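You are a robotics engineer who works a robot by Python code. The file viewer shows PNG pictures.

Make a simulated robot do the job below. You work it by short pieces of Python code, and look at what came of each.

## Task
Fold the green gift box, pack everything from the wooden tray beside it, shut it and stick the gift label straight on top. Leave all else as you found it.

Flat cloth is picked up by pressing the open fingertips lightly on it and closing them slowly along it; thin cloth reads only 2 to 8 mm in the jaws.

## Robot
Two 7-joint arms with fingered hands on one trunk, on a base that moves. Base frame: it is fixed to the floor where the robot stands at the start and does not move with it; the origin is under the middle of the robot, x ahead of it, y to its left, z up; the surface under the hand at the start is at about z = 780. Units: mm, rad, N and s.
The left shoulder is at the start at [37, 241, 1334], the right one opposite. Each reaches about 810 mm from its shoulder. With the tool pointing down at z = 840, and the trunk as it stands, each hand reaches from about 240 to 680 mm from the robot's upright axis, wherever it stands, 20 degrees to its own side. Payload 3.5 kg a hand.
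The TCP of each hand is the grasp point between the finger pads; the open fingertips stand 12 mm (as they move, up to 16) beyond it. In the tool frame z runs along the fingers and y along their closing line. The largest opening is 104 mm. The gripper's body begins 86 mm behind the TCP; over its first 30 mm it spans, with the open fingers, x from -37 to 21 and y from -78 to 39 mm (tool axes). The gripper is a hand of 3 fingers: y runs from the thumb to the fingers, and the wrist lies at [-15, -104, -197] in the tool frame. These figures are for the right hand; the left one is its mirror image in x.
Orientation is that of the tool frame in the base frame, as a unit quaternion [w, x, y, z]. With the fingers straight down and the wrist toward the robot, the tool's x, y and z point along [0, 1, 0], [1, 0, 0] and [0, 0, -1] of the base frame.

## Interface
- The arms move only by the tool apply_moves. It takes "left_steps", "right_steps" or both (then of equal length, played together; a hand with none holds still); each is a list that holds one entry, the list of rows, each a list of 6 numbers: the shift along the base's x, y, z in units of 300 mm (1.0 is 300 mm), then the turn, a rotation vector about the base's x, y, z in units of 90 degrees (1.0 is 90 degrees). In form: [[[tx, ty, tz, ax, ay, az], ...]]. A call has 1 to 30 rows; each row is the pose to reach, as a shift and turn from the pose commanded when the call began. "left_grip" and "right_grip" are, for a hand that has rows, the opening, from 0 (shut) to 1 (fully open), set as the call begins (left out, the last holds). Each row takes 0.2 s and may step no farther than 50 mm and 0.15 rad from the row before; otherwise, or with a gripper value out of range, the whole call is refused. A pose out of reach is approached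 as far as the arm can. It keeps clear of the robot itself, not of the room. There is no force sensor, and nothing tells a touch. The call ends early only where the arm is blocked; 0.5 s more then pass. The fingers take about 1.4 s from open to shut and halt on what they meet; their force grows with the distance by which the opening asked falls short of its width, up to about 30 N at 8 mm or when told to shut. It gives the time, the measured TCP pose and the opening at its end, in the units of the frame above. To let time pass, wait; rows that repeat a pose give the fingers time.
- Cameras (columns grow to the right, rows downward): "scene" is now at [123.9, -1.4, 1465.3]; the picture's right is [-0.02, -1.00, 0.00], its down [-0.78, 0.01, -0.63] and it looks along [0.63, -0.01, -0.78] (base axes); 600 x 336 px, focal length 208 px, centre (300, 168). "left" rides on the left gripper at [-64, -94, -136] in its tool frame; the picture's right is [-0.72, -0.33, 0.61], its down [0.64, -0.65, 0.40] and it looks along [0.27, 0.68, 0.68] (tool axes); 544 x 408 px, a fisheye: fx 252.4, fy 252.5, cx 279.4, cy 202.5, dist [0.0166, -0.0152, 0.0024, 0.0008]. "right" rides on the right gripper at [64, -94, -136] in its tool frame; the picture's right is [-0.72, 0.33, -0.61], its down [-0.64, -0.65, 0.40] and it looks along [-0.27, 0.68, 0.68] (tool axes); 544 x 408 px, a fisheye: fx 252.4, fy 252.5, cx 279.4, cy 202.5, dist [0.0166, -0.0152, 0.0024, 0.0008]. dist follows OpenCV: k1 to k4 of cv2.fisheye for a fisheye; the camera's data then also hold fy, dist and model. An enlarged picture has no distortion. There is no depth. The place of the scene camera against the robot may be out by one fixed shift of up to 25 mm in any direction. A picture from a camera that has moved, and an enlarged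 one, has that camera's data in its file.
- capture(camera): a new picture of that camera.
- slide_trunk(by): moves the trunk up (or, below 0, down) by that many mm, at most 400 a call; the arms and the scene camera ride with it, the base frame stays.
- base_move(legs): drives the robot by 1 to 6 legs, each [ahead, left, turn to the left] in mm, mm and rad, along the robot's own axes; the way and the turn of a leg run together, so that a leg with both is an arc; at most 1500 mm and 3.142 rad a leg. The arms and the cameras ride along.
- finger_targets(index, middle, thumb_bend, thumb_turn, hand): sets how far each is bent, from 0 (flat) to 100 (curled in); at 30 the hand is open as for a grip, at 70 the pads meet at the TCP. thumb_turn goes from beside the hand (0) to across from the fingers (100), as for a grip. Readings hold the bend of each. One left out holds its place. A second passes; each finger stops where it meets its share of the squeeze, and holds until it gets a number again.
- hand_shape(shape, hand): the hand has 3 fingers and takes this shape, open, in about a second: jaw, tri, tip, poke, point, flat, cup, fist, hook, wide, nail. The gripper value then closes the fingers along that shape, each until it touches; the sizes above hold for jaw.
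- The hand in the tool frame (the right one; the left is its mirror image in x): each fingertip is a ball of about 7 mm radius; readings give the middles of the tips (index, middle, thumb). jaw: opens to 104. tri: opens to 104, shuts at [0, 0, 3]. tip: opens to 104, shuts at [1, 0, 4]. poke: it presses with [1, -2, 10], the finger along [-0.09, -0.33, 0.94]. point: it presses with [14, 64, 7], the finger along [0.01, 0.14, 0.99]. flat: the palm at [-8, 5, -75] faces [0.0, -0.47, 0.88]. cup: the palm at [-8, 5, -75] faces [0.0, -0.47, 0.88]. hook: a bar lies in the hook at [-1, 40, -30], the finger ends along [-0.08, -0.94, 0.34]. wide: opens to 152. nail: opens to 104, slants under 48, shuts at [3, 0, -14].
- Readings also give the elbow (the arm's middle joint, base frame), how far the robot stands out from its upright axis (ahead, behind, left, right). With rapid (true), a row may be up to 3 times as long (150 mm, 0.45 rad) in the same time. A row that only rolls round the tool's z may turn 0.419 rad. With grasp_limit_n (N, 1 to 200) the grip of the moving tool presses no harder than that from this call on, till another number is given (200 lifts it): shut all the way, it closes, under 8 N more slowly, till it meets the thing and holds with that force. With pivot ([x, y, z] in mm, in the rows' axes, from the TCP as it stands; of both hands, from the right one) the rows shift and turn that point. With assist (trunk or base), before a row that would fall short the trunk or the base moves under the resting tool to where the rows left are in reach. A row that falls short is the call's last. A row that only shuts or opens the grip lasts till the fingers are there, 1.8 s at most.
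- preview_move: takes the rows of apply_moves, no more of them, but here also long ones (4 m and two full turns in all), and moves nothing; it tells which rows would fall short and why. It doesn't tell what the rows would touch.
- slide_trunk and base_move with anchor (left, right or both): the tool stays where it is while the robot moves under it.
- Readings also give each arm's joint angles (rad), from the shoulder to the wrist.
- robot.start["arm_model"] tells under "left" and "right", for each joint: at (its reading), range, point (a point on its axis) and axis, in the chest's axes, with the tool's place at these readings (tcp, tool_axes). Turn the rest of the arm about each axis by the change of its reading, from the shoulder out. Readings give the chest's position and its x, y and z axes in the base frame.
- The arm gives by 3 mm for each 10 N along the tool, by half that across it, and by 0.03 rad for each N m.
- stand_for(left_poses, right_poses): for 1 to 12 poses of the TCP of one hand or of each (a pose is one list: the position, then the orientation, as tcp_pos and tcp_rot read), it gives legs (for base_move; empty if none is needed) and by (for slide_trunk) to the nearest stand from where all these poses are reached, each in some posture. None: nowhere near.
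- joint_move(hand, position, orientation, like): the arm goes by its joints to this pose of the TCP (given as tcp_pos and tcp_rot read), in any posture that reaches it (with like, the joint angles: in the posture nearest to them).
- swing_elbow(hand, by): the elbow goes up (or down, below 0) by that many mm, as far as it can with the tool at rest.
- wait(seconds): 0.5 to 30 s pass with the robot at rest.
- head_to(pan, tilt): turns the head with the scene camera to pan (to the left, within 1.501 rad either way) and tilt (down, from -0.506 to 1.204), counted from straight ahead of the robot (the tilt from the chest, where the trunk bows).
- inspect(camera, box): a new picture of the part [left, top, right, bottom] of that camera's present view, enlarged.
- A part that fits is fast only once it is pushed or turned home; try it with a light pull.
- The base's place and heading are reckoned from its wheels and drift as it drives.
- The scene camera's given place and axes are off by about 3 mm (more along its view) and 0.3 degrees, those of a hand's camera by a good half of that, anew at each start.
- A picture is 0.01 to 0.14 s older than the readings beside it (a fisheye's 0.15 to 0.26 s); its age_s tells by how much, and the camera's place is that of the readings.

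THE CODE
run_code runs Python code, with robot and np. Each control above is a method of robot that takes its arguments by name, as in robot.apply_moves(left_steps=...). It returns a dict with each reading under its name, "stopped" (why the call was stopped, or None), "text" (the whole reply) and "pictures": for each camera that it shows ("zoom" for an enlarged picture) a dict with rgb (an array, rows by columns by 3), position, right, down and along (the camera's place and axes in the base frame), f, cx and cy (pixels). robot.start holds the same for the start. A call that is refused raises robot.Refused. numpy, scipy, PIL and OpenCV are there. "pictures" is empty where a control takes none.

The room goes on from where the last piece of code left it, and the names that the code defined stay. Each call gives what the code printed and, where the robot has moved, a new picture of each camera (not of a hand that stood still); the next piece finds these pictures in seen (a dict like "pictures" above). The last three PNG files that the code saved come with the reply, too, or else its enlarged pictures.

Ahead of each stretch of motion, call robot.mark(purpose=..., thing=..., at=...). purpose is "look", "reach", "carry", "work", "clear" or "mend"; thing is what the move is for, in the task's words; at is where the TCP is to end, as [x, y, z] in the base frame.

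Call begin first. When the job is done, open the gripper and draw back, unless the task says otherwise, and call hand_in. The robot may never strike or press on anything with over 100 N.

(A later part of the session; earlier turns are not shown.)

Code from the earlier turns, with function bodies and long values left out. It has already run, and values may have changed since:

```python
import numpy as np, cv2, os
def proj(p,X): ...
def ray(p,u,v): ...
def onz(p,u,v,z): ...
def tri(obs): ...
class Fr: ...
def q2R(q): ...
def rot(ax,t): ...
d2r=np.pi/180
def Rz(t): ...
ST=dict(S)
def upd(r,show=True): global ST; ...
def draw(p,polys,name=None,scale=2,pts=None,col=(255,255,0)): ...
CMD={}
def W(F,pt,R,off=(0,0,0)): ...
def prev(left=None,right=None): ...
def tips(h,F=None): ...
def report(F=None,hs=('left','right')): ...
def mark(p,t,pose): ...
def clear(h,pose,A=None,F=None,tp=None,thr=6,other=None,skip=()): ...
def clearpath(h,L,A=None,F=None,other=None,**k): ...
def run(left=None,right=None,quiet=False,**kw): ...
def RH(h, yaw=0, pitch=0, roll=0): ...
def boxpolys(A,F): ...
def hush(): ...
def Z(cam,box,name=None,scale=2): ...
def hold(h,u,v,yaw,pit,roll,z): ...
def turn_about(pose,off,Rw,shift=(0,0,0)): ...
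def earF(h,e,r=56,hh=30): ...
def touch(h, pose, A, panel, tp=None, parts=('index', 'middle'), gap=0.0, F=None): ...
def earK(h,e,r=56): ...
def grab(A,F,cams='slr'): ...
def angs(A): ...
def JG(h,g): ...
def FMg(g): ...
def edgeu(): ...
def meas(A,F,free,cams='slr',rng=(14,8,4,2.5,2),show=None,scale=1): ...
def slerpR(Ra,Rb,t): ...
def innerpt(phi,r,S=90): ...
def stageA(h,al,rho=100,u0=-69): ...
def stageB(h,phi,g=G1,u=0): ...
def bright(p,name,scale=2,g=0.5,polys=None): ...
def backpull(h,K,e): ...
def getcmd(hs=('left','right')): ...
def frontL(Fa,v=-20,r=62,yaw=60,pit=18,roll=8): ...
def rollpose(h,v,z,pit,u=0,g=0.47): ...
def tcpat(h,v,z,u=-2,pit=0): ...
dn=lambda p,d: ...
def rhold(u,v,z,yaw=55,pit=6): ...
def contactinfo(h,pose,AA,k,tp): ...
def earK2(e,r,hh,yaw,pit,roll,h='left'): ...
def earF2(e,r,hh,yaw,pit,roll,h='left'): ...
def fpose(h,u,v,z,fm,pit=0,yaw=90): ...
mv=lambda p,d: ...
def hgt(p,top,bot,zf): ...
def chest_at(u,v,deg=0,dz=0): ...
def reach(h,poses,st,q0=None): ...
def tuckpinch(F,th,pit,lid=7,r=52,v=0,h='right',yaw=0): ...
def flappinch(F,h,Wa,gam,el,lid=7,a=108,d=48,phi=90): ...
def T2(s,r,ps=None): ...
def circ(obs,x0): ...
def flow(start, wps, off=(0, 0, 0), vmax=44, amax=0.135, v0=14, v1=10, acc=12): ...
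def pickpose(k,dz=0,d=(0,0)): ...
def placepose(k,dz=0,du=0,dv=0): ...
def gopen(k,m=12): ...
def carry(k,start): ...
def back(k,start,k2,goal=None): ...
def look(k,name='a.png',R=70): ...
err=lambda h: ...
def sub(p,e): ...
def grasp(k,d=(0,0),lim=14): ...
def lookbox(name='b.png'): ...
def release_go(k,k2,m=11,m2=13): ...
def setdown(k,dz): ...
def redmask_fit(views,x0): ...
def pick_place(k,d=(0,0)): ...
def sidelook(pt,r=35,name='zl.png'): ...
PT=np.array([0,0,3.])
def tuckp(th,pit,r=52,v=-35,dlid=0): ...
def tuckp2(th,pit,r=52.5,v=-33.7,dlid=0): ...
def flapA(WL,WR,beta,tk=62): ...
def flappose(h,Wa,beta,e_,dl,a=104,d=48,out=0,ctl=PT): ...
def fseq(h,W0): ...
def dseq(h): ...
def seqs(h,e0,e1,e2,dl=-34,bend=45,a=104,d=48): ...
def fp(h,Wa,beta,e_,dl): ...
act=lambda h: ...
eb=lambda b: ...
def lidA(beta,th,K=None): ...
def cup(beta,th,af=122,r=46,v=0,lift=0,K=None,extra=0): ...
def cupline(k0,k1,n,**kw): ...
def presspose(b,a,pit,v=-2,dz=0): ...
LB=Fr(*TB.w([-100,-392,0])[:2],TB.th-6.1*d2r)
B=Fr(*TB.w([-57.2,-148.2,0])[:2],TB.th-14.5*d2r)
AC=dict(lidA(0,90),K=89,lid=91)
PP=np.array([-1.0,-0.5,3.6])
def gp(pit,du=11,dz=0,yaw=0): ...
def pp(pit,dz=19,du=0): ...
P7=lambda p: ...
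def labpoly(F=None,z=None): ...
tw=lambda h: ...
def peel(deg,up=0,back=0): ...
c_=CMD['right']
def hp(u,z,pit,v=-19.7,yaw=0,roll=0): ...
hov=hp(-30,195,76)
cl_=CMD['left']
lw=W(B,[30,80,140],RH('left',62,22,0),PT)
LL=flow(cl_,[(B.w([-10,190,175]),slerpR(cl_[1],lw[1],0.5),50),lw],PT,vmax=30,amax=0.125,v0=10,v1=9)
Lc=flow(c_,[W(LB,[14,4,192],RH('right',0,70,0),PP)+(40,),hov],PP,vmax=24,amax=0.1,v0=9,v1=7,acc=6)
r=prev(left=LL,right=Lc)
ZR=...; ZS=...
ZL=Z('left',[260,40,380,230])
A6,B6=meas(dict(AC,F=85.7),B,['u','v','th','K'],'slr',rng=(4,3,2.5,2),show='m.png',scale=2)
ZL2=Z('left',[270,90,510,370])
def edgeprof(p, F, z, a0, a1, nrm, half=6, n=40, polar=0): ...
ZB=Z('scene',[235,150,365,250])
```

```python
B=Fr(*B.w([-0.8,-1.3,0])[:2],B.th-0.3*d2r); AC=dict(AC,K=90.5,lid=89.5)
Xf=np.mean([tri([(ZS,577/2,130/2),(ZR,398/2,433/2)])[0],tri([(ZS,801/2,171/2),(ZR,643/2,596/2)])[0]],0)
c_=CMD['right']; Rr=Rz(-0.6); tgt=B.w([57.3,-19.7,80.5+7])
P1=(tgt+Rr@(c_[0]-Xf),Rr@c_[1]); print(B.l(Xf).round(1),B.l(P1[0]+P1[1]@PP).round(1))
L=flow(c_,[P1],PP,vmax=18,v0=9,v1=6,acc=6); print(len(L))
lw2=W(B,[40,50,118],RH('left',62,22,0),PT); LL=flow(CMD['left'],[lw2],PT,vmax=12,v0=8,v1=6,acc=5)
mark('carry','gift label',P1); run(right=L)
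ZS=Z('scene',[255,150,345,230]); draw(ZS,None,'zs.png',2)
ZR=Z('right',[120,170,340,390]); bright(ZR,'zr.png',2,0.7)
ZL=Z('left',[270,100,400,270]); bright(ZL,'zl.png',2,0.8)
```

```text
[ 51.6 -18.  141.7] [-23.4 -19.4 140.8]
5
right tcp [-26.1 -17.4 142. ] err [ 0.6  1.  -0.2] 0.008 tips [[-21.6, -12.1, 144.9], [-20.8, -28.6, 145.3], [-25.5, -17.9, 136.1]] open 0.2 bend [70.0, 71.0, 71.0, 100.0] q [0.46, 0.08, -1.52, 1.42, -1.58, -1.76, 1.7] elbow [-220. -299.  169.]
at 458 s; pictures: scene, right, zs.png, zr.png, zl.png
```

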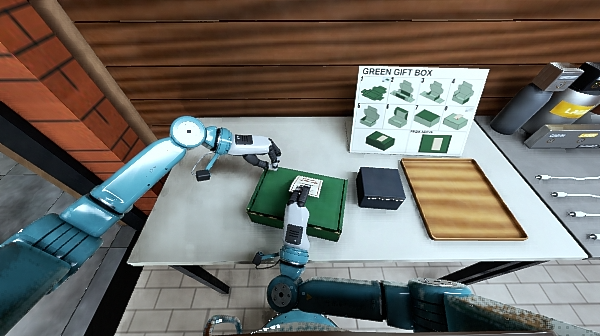

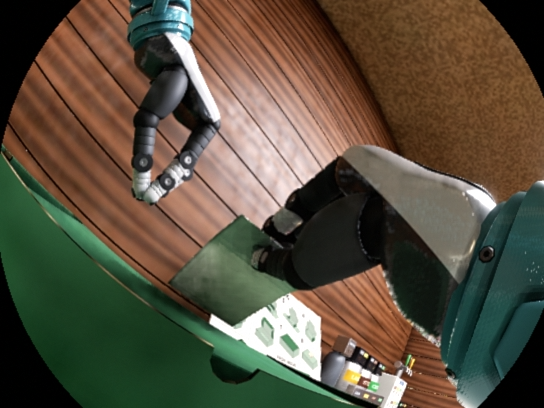

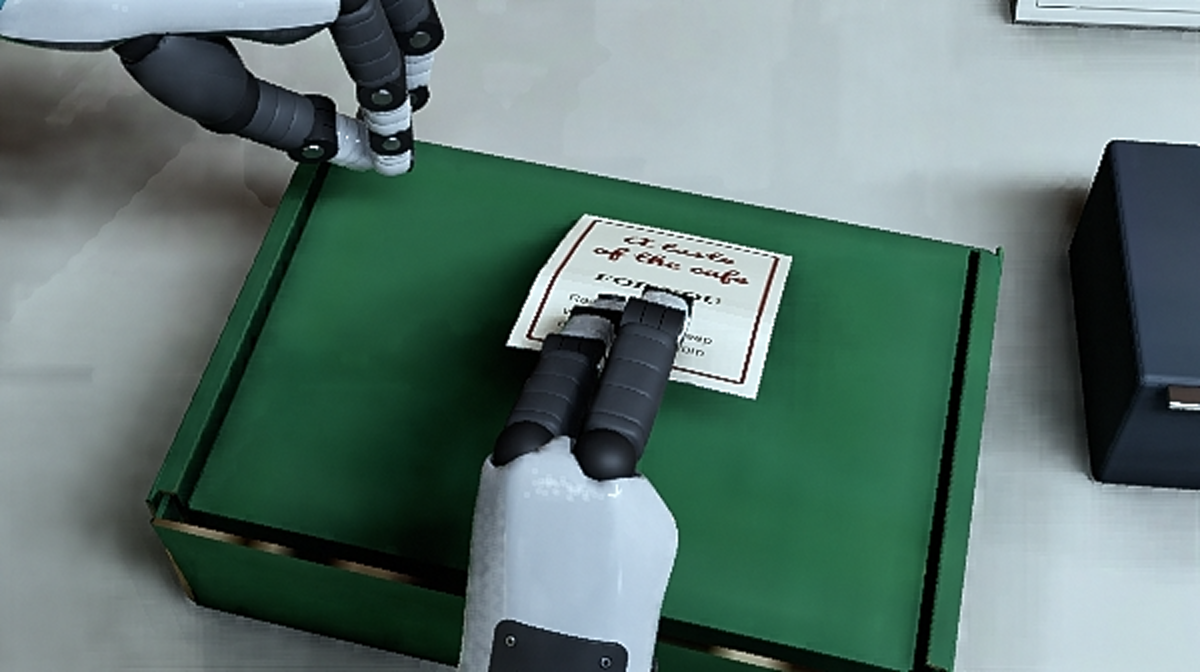

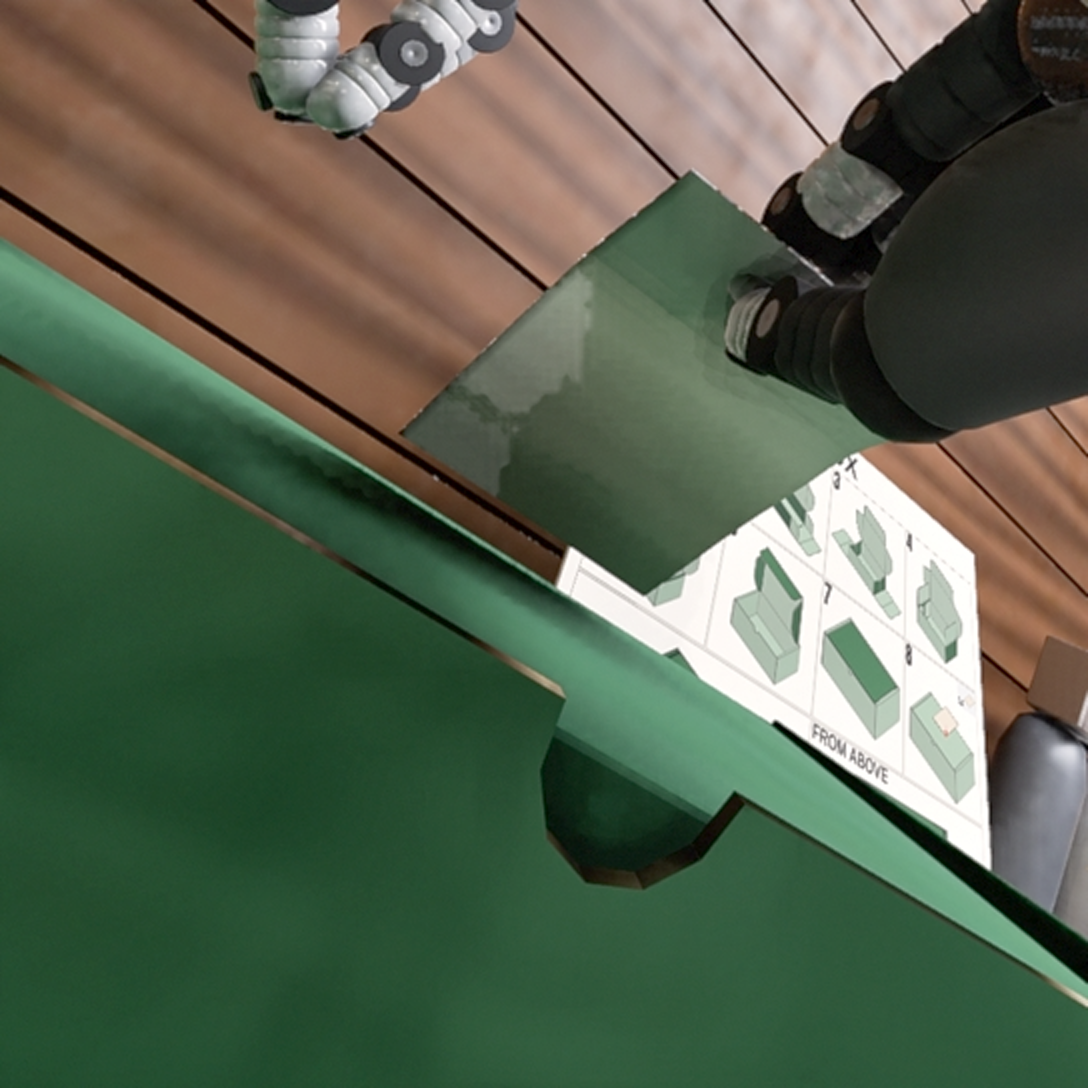

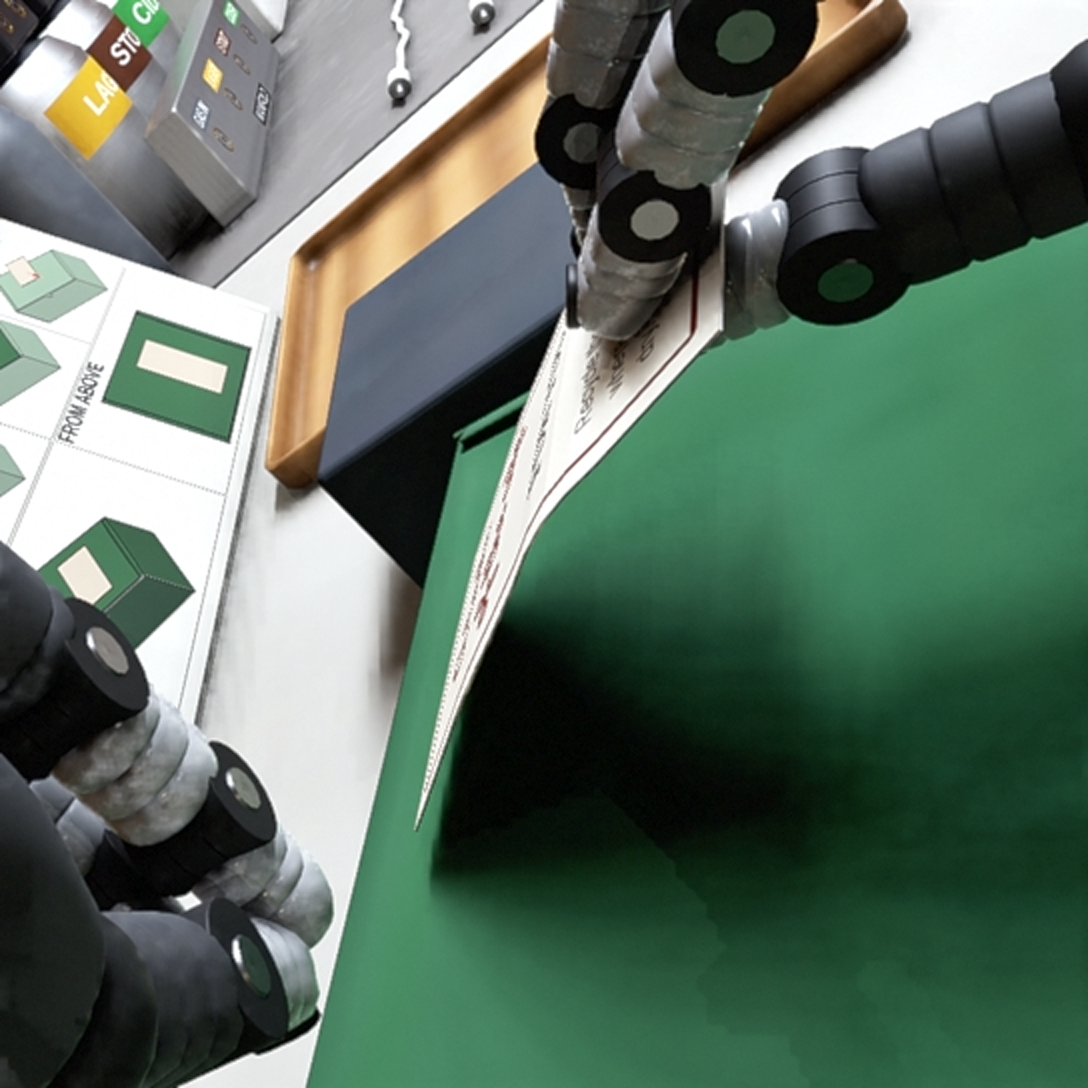

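```python
C2={}
for k,o in {'FL':[(ZS,582,214),(ZR,400,433),(ZL,416,831)],'FL2':[(ZS,582,214),(ZR,400,433)],'FR':[(ZS,792,255),(ZR,644,594)],'NL':[(ZS,505,346),(ZR,692,170),(ZL,724,332)],'NL2':[(ZS,505,346),(ZR,692,170)],'BRc':[(ZS,977,249),(ZR,778,724),(ZL,462,446)]}.items():
    X,rs=tri([(p,u/2,v/2) for p,u,v in o]); C2[k]=B.l(X); print(k,B.l(X).round(1),np.round(rs,1))
print('NR',B.l(onz(ZS,756/2,399/2,780+C2['NL2'][2])).round(1))
# lid height seen by the right camera: back edge and front edge
for nm,(u,v),uu in(('back',(300,427),81),('back',(640,643),81),('front',(630,783),-81)):
    o,d=ray(ZR,u/2,v/2); o=B.l(o); d=d@B.R; print(nm,(o+d*(uu-o[0])/d[0]).round(1))
print('PP',B.l(np.array(ST['right_tcp_pos'])+q2R(ST['right_tcp_rot'])@PP).round(1))
for pit in(72,74,76): print(pit,clear('right',hp(-40.5,101,pit),AC,B,tp=np.array(ST['right_fingertips']),thr=12))
```

```text
FL [57.6 17.8 91. ] [2.6 1.9 3.6]
FL2 [55.8 18.3 89.5] [0.9 0.9]
FR [ 56.3 -57.2  88.8] [0.5 0.5]
NL [-37.3  17.4 149.7] [2.8 1.3 3.1]
NL2 [-39.2  18.  147.7] [0.5 0.5]
BRc [  79.6 -123.3   82.2] [3.  4.  3.3]
NR [-39.2 -57.5 147.7]
back [81.  34.7 78.8]
back [ 81.  -75.1  78.1]
front [-81.   -6.1  72.9]
PP [-22.8 -18.4 140.6]
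72 {'thumb/F': 7.0, 'thumb/lid': 7.6, 'thumb/tuck': 8.2}
74 {'thumb/F': 5.2, 'thumb/lid': 6.3, 'thumb/tuck': 6.7}
76 {'thumb/F': 3.4, 'thumb/lid': 4.9, 'thumb/tuck': 5.2}
at 458 s; pictures: none, as the robot has not moved
```

```python
c_=CMD['right']; Pn=B.l(np.array(ST['right_tcp_pos'])+q2R(ST['right_tcp_rot'])@PP); Pc=c_[0]+c_[1]@PP
def layp(u,z,dp):
    R=rot(B.R@[0,1,0],dp*d2r)@Rz(-0.2)@c_[1]; return (Pc+B.R@(np.array([u,-18.6,z])-Pn)-R@PP,R)
L=[layp(-21.8,135,0),layp(-21.8,129.5,0),layp(-27.2,123,0.3),layp(-31.8,115,0.8),layp(-35,107,1.4),layp(-36.5,101,2)]
lw2=W(B,[36,-19,112],RH('left',62,18,0),PT); LL=flow(CMD['left'],[lw2],PT,vmax=20,v0=10,v1=8,acc=6); print(len(LL))
clearpath('left',LL,AC,B,tp=JG('left',0),thr=20,other=[(p,JG('right',0)) for p in L])
r=prev(left=LL,right=L)
if 'every row is in reach' in r['text']:
    mark('carry','gift label',L[-1]); run(left=LL,right=L)
    ZS=Z('scene',[255,150,345,230]); draw(ZS,{'t':np.array([B.w(p) for p in [(57.3,17.8,79.5),(57.3,-57.2,79.5),(-57.3,-57.2,78),(-57.3,17.8,78)]])},'zs.png',2)
    ZL=Z('left',[250,120,400,290]); bright(ZL,'zl.png',2,0.8)
```

```text
7
left clearance {}
7 rows; every row is in reach
left fingertips at the last pose, as now bent (base frame): [[655.0, 106.0, 892.0], [672.0, 110.0, 892.0], [660.0, 114.0, 891.0]]
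right fingertips at the last pose, as now bent (base frame): [[596.0, 141.0, 884.0], [590.0, 125.0, 884.0], [589.0, 137.0, 875.0]]
left tcp [ 35.7 -18.6 115.8] err [ 0.1 -0.4  0.9] 0.004 tips [[32.7, -24.8, 113.2], [46.4, -14.9, 113.3], [33.6, -14.7, 112.9]] open 0.1 bend [71.0, 72.0, 71.0, 100.0] q [0.82, 0.36, -0.92, 1.54, -1.86, 0.9, 2.5] elbow [-268.  268.  246.]
right tcp [-40.8 -18.6 101.2] err [-0.3  0.  -1.5] 0.014 tips [[-36.0, -13.3, 103.9], [-35.3, -29.8, 104.3], [-40.4, -19.1, 95.2]] open 0.2 bend [70.0, 71.0, 71.0, 100.0] q [0.37, 0.03, -1.47, 1.28, -1.62, -1.74, 1.81] elbow [-250. -294.  164.]
at 460 s; pictures: scene, right, left, zs.png, zl.png
```

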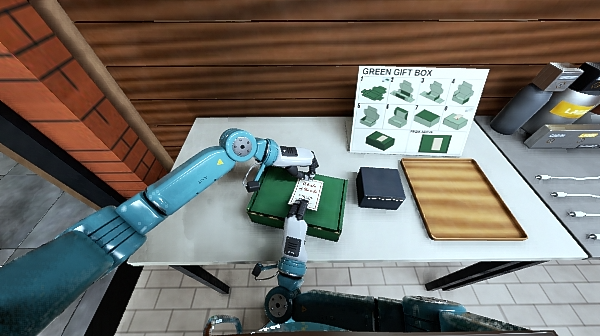

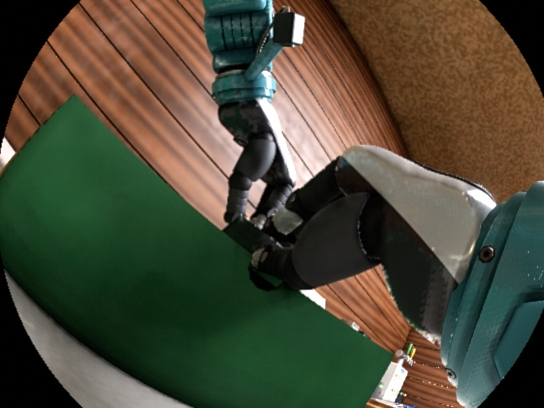

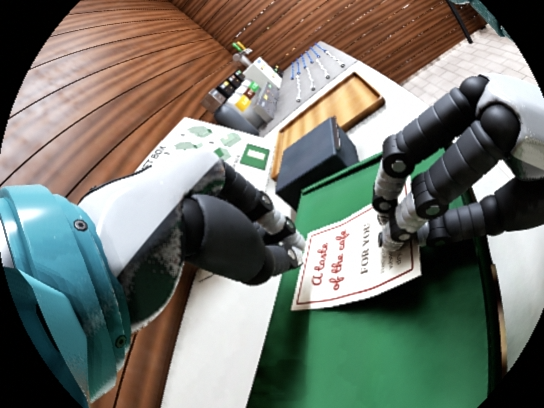

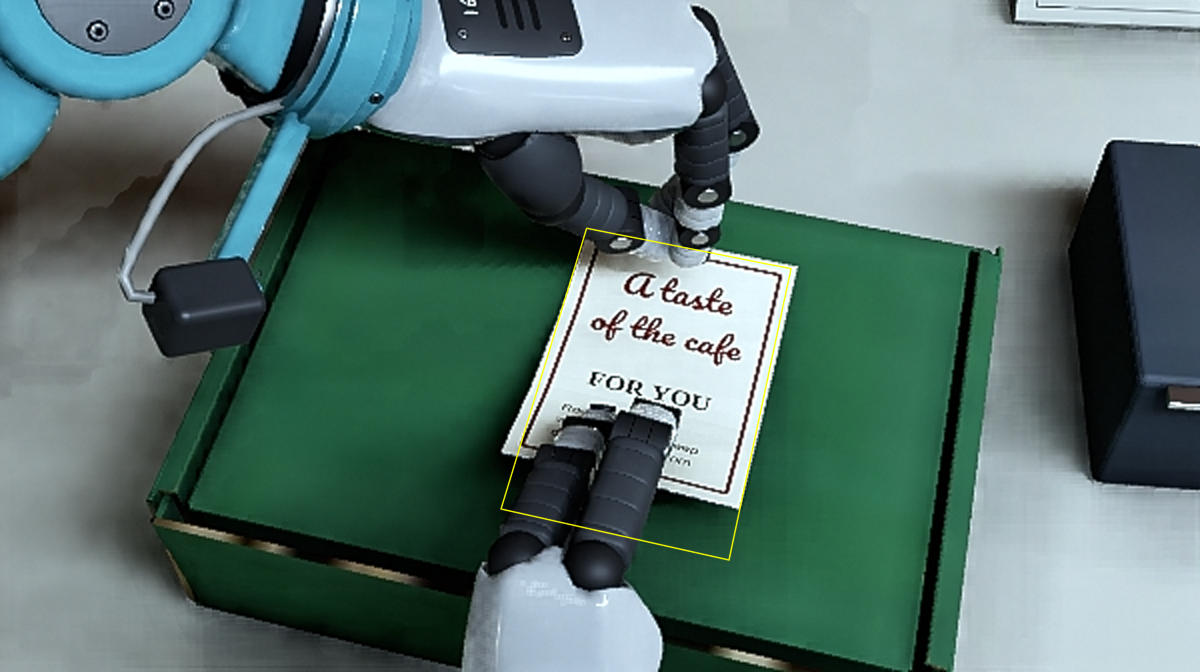

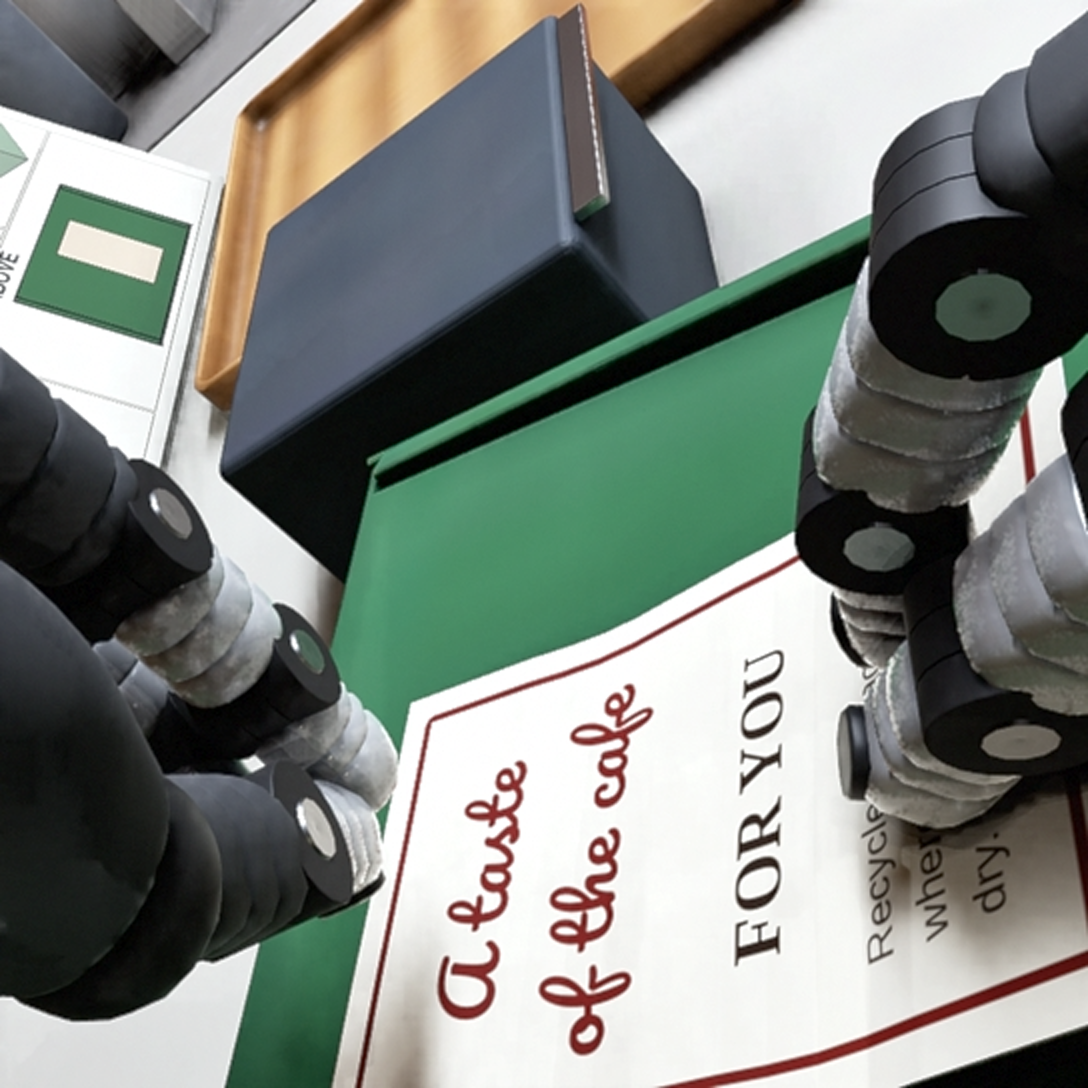

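```python
cl_=CMD['left']; L=[mv(cl_,[2,-0.5,-12]),mv(cl_,[3,-1,-22]),mv(cl_,[3,-1,-28.5])]
mark('work','gift label',L[-1]); run(left=L)
ZL=Z('left',[250,170,400,320]); bright(ZL,'zl.png',2,0.8)
```

```text
left tcp [ 38.8 -19.7  93.3] err [ 0.2 -0.5  6.9] 0.01 tips [[35.8, -25.9, 90.7], [49.5, -16.0, 90.8], [37.1, -17.3, 89.5]] open 0.1 bend [70.0, 72.0, 72.0, 100.0] q [0.79, 0.34, -0.92, 1.47, -1.84, 0.87, 2.42] elbow [-271.  261.  241.]
at 461 s; pictures: scene, left, zl.png
```

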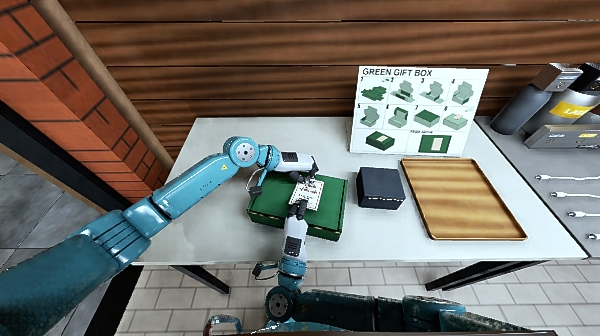

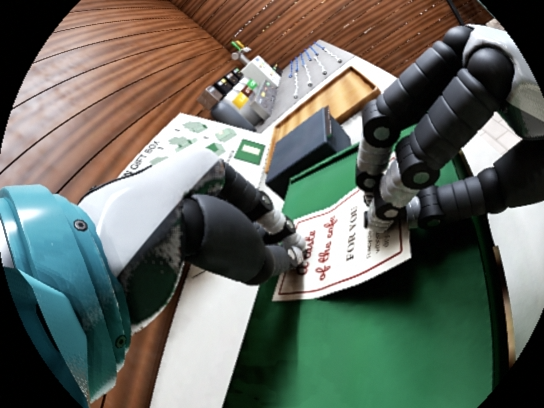

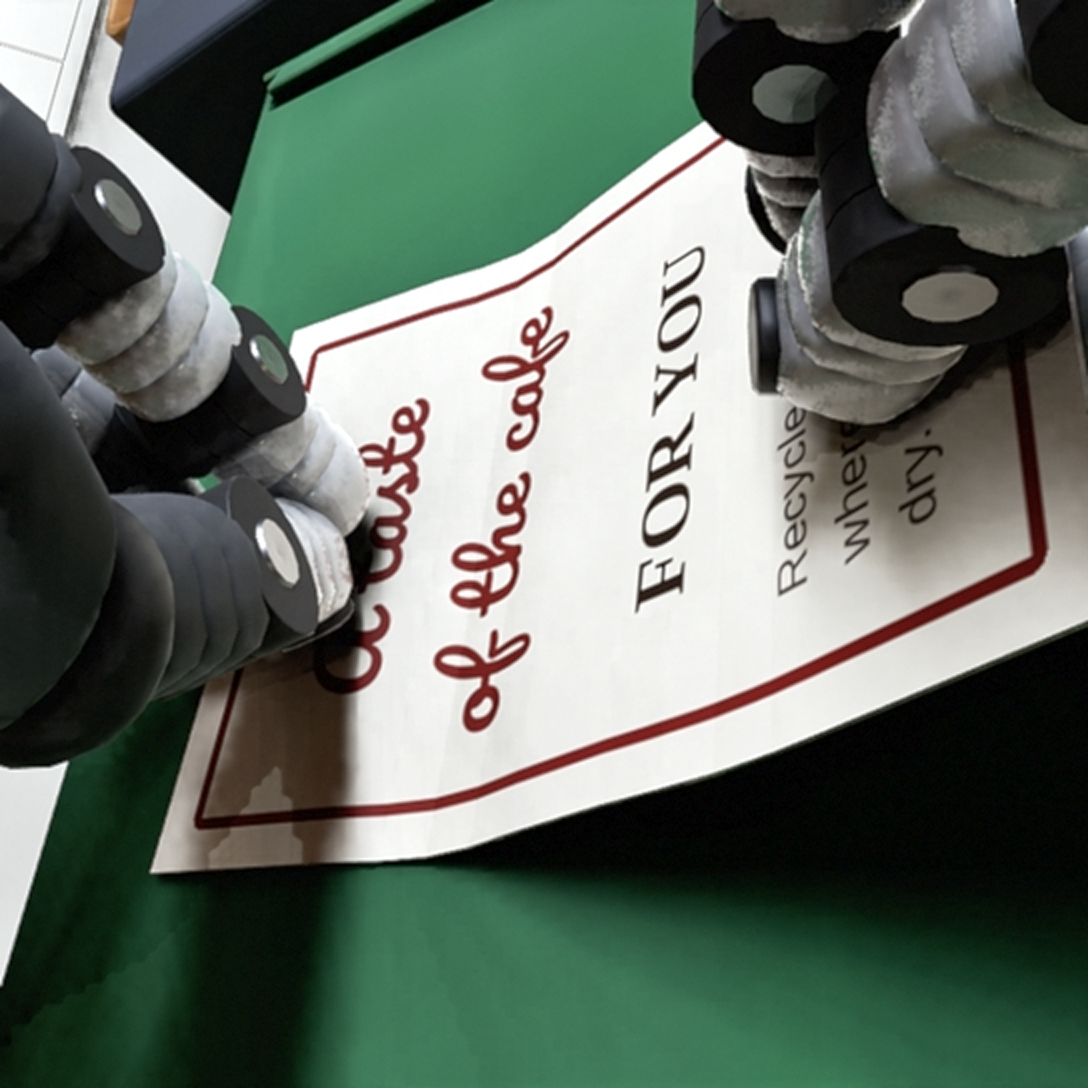

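```python
c_=CMD['right']; L=[mv(c_,[-9,0,1]),mv(c_,[-22,0,2]),mv(c_,[-36,0,4]),mv(c_,[-46,-1,7])]
clearpath('right',L,AC,B,tp=JG('right',0.0),thr=10)
r=prev(right=L)
if 'every row is in reach' in r['text']:
    mark('clear','gift label',L[-1]); upd(robot.finger_targets(index=56,middle=56,hand='right'),False); print(ST['right_bend'],tips('right',B).round(1))
    run(right=L)
    ZS=Z('scene',[255,150,345,230]); draw(ZS,{'t':np.array([B.w(p) for p in [(57.3,17.8,79.5),(57.3,-57.2,79.5),(-57.3,-57.2,78),(-57.3,17.8,78)]])},'zs.png',2)
    ZL=Z('left',[260,160,460,340]); bright(ZL,'zl.png',2,0.8)
```

```text
right clearance {'thumb/F': (5.2, 0), 'thumb/lid': (5.8, 0), 'thumb/tuck': (6.3, 0)}
4 rows; every row is in reach
right fingertips at the last pose, as now bent (base frame): [[553.0, 156.0, 891.0], [547.0, 141.0, 891.0], [547.0, 152.0, 882.0]]
[58.0, 59.0, 72.0, 100.0] [[-28.8 -12.2 120.5]
 [-31.  -27.6 120.9]
 [-40.2 -18.6  95.2]]
right tcp [-87.1 -18.6 108.7] err [-0.7  0.9 -1. ] 0.01 tips [[-75.7, -11.9, 128.9], [-77.5, -27.6, 128.3], [-86.6, -18.7, 102.6]] open 14.3 bend [58.0, 58.0, 71.0, 100.0] q [0.26, 0.01, -1.47, 1.33, -1.74, -1.76, 1.75] elbow [-282. -295.  157.]
at 464 s; pictures: scene, right, zs.png, zl.png
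```

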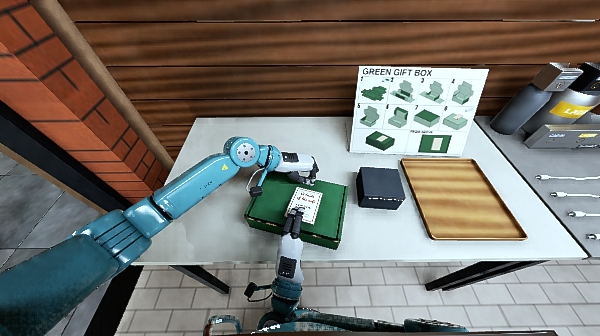

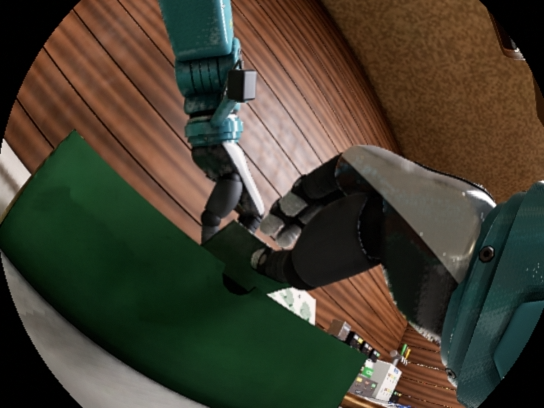

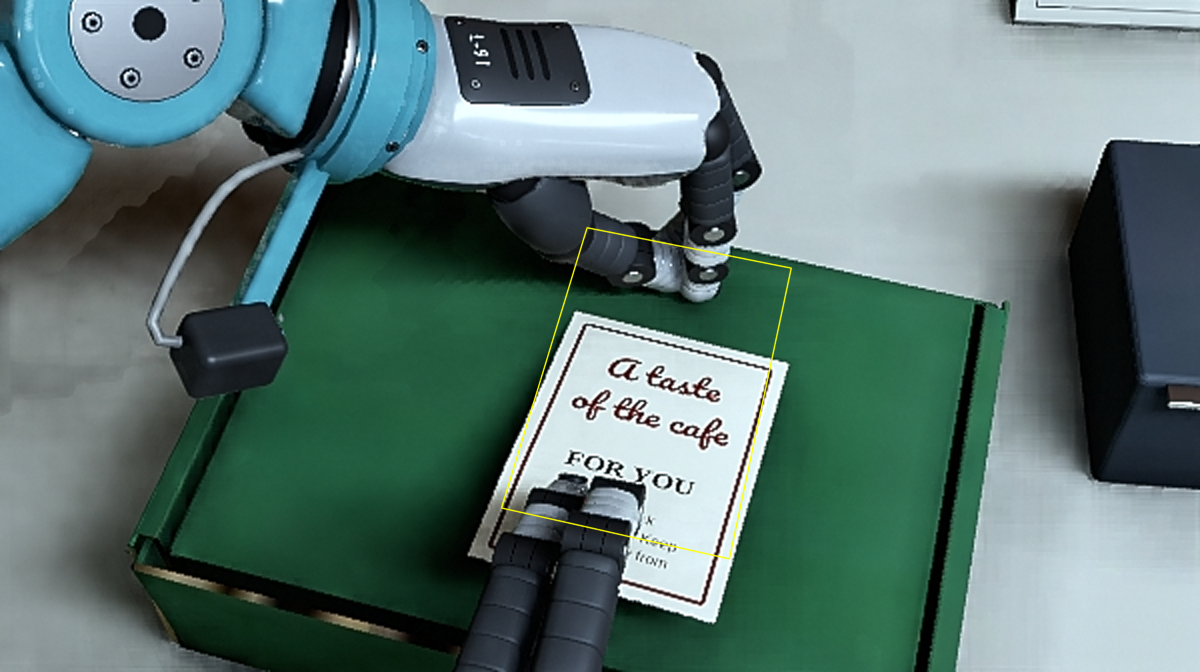

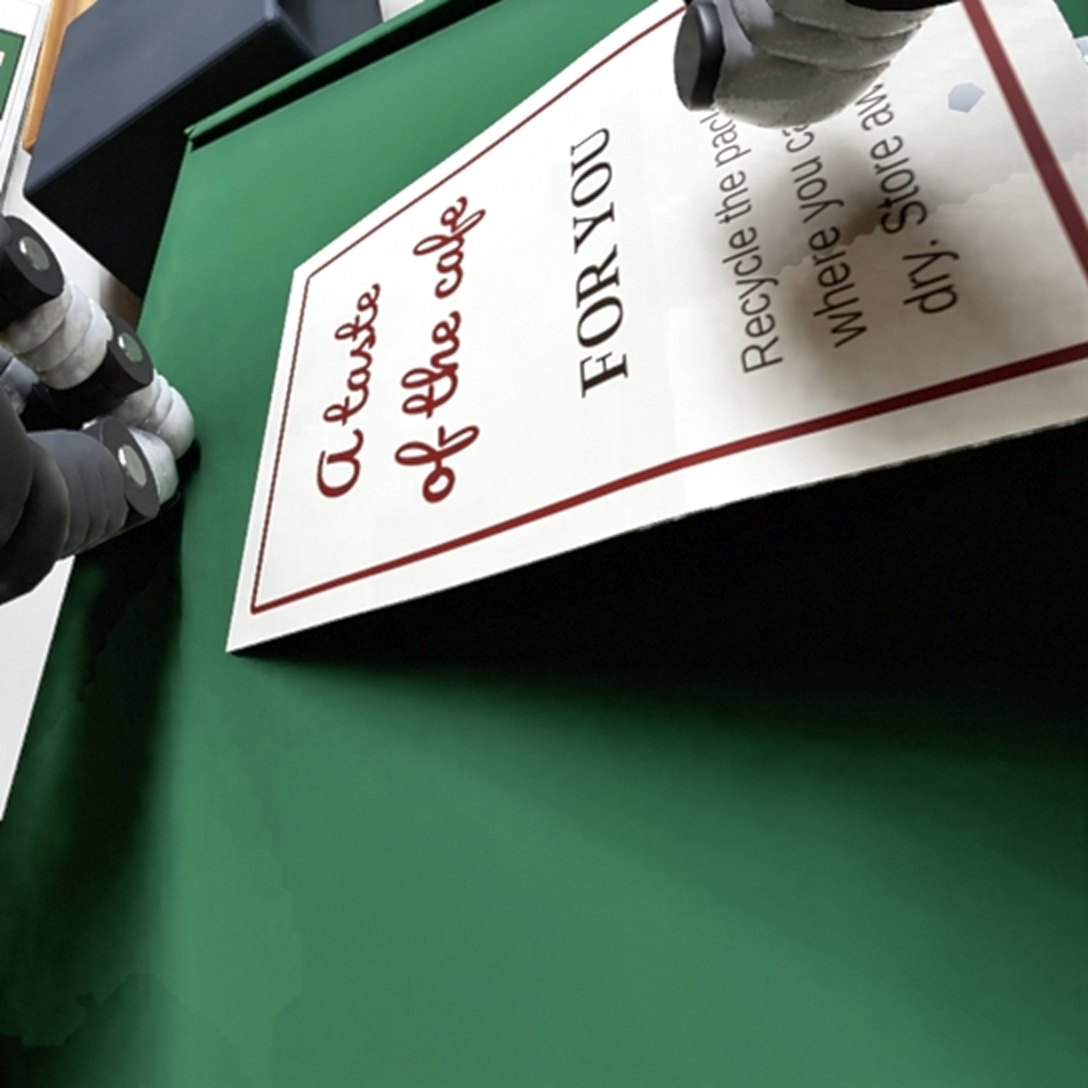

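```python
report()
ZR=Z('right',[190,195,310,315]); bright(ZR,'zr.png',2,0.45)
ZL=Z('left',[370,170,470,270]); bright(ZL,'zl.png',2,0.8)
ZL2=Z('left',[280,130,520,370]); bright(ZL2,'zl2.png',2,0.8)
```

```text
left tcp [ 39.2 -20.7  93.5] err [ 0.7 -1.5  7.1] 0.01 tips [[35.5, -29.7, 90.7], [49.9, -17.0, 91.0], [38.5, -19.7, 91.5]] open 0.1 bend [70.0, 72.0, 73.0, 100.0] q [0.79, 0.34, -0.93, 1.47, -1.84, 0.87, 2.42] elbow [-272.  257.  239.]
right tcp [-87.1 -18.6 108.7] err [-0.7  0.9 -1. ] 0.01 tips [[-75.7, -11.9, 128.9], [-77.5, -27.6, 128.3], [-86.6, -18.7, 102.6]] open 14.3 bend [58.0, 58.0, 71.0, 100.0] q [0.26, 0.01, -1.47, 1.33, -1.74, -1.76, 1.75] elbow [-282. -295.  157.]
at 464 s; pictures: zr.png, zl.png, zl2.png
```

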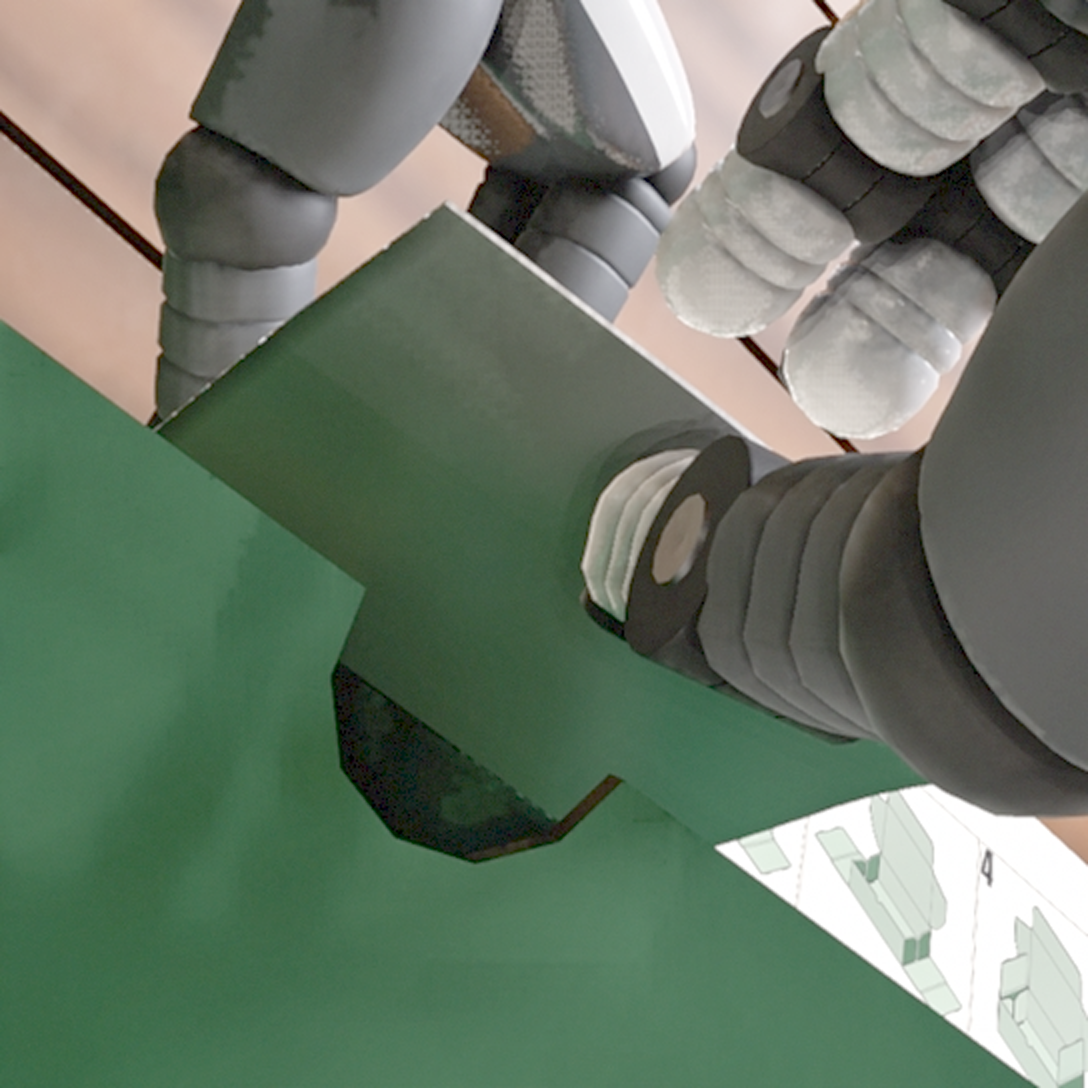

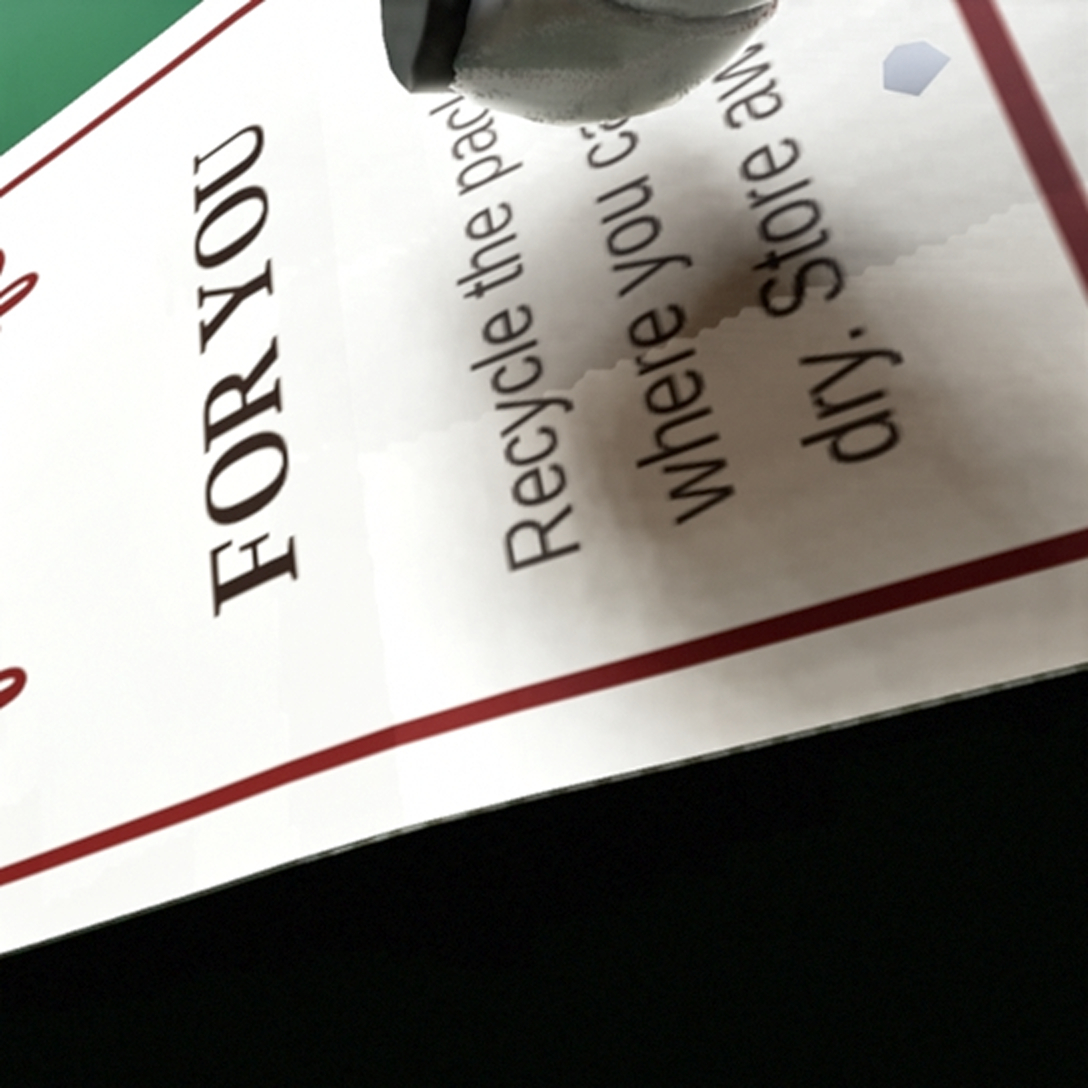

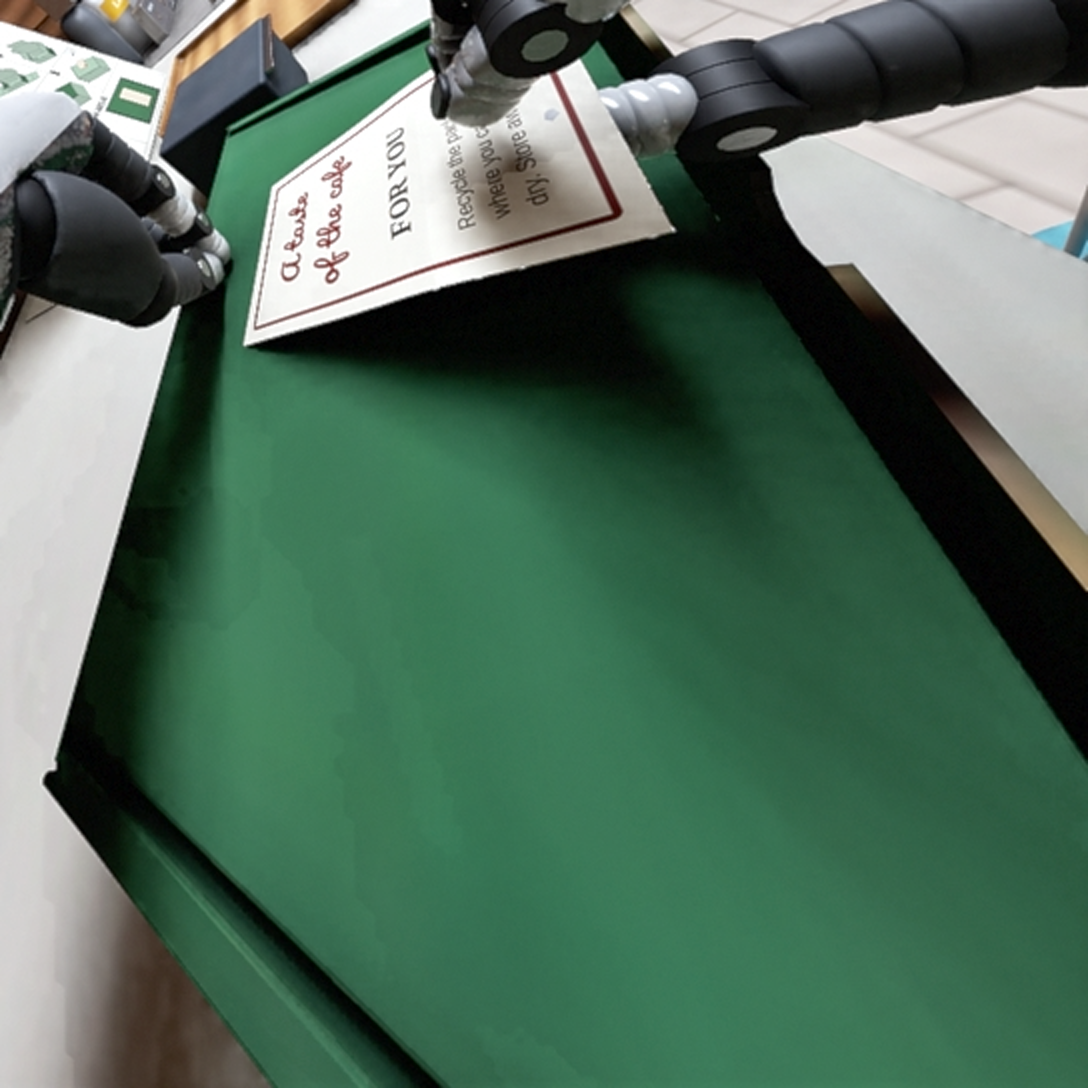

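```python
X,rs=tri([(ZL2,748/2,139/2),(ZR,680/2,538/2)]); print('thumb joint disc',B.l(X).round(1),rs)
d=np.linalg.norm(X-ZR['position']); print('r joint',np.hypot(748-640,445-640)/2/2/ZR['f']*d)
X,rs=tri([(ZL2,853/2,265/2),(ZR,366/2,587/2)]); print('notch left corner',B.l(X).round(1),rs)
X,rs=tri([(ZL2,676/2,232/2),(ZR,448/2,202/2),(ZS,468/2,555/2)]); print('NL',B.l(X).round(1),rs)
X,rs=tri([(ZL2,244/2,346/2),(ZS,575/2,311/2)]); print('FL',B.l(X).round(1),rs)
X,rs=tri([(ZL2,272/2,187/2),(ZS,788/2,363/2)]); print('FR',B.l(X).round(1),rs)
for nm,pts in {'back':[(735,248),(975,298)],'frontlid':[(171,556),(455,625)],'left':[(235,390),(128,548)],'right':[(1009,308),(963,672)],'far':[(575,311),(788,363)]}.items():
    print(nm,[B.l(onz(ZS,u/2,v/2,780+80))[:2].round(1).tolist() for u,v in pts])
ZB=Z('scene',[235,160,365,260]); draw(ZB,None,'zs.png',2)
```

```text
thumb joint disc [-103.    -8.9   98.4] [0.37427834739058685, 0.3742783473906224]
r joint 8.325324253576706
notch left corner [-105.8    9.    82.2] [0.6784304260536077, 0.6784304260536074]
NL [-88.9  16.5 111.6] [2.1223710116856456, 0.5346655262297133, 1.9451813281497496]
FL [16.9 12.1 87.6] [0.70891161070566, 0.708911610705574]
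FR [ 15.6 -62.8  85.1] [1.0429749906840742, 1.042974990684002]
back [[60.8, -36.1], [59.7, -122.2]]
frontlid [[-99.2, 114.4], [-99.9, 20.6]]
left [[-37.3, 116.8], [-99.9, 128.7]]
right [[58.3, -134.2], [-77.8, -133.1]]
far [[20.9, 13.1], [17.6, -62.9]]
at 464 s; pictures: zs.png
```

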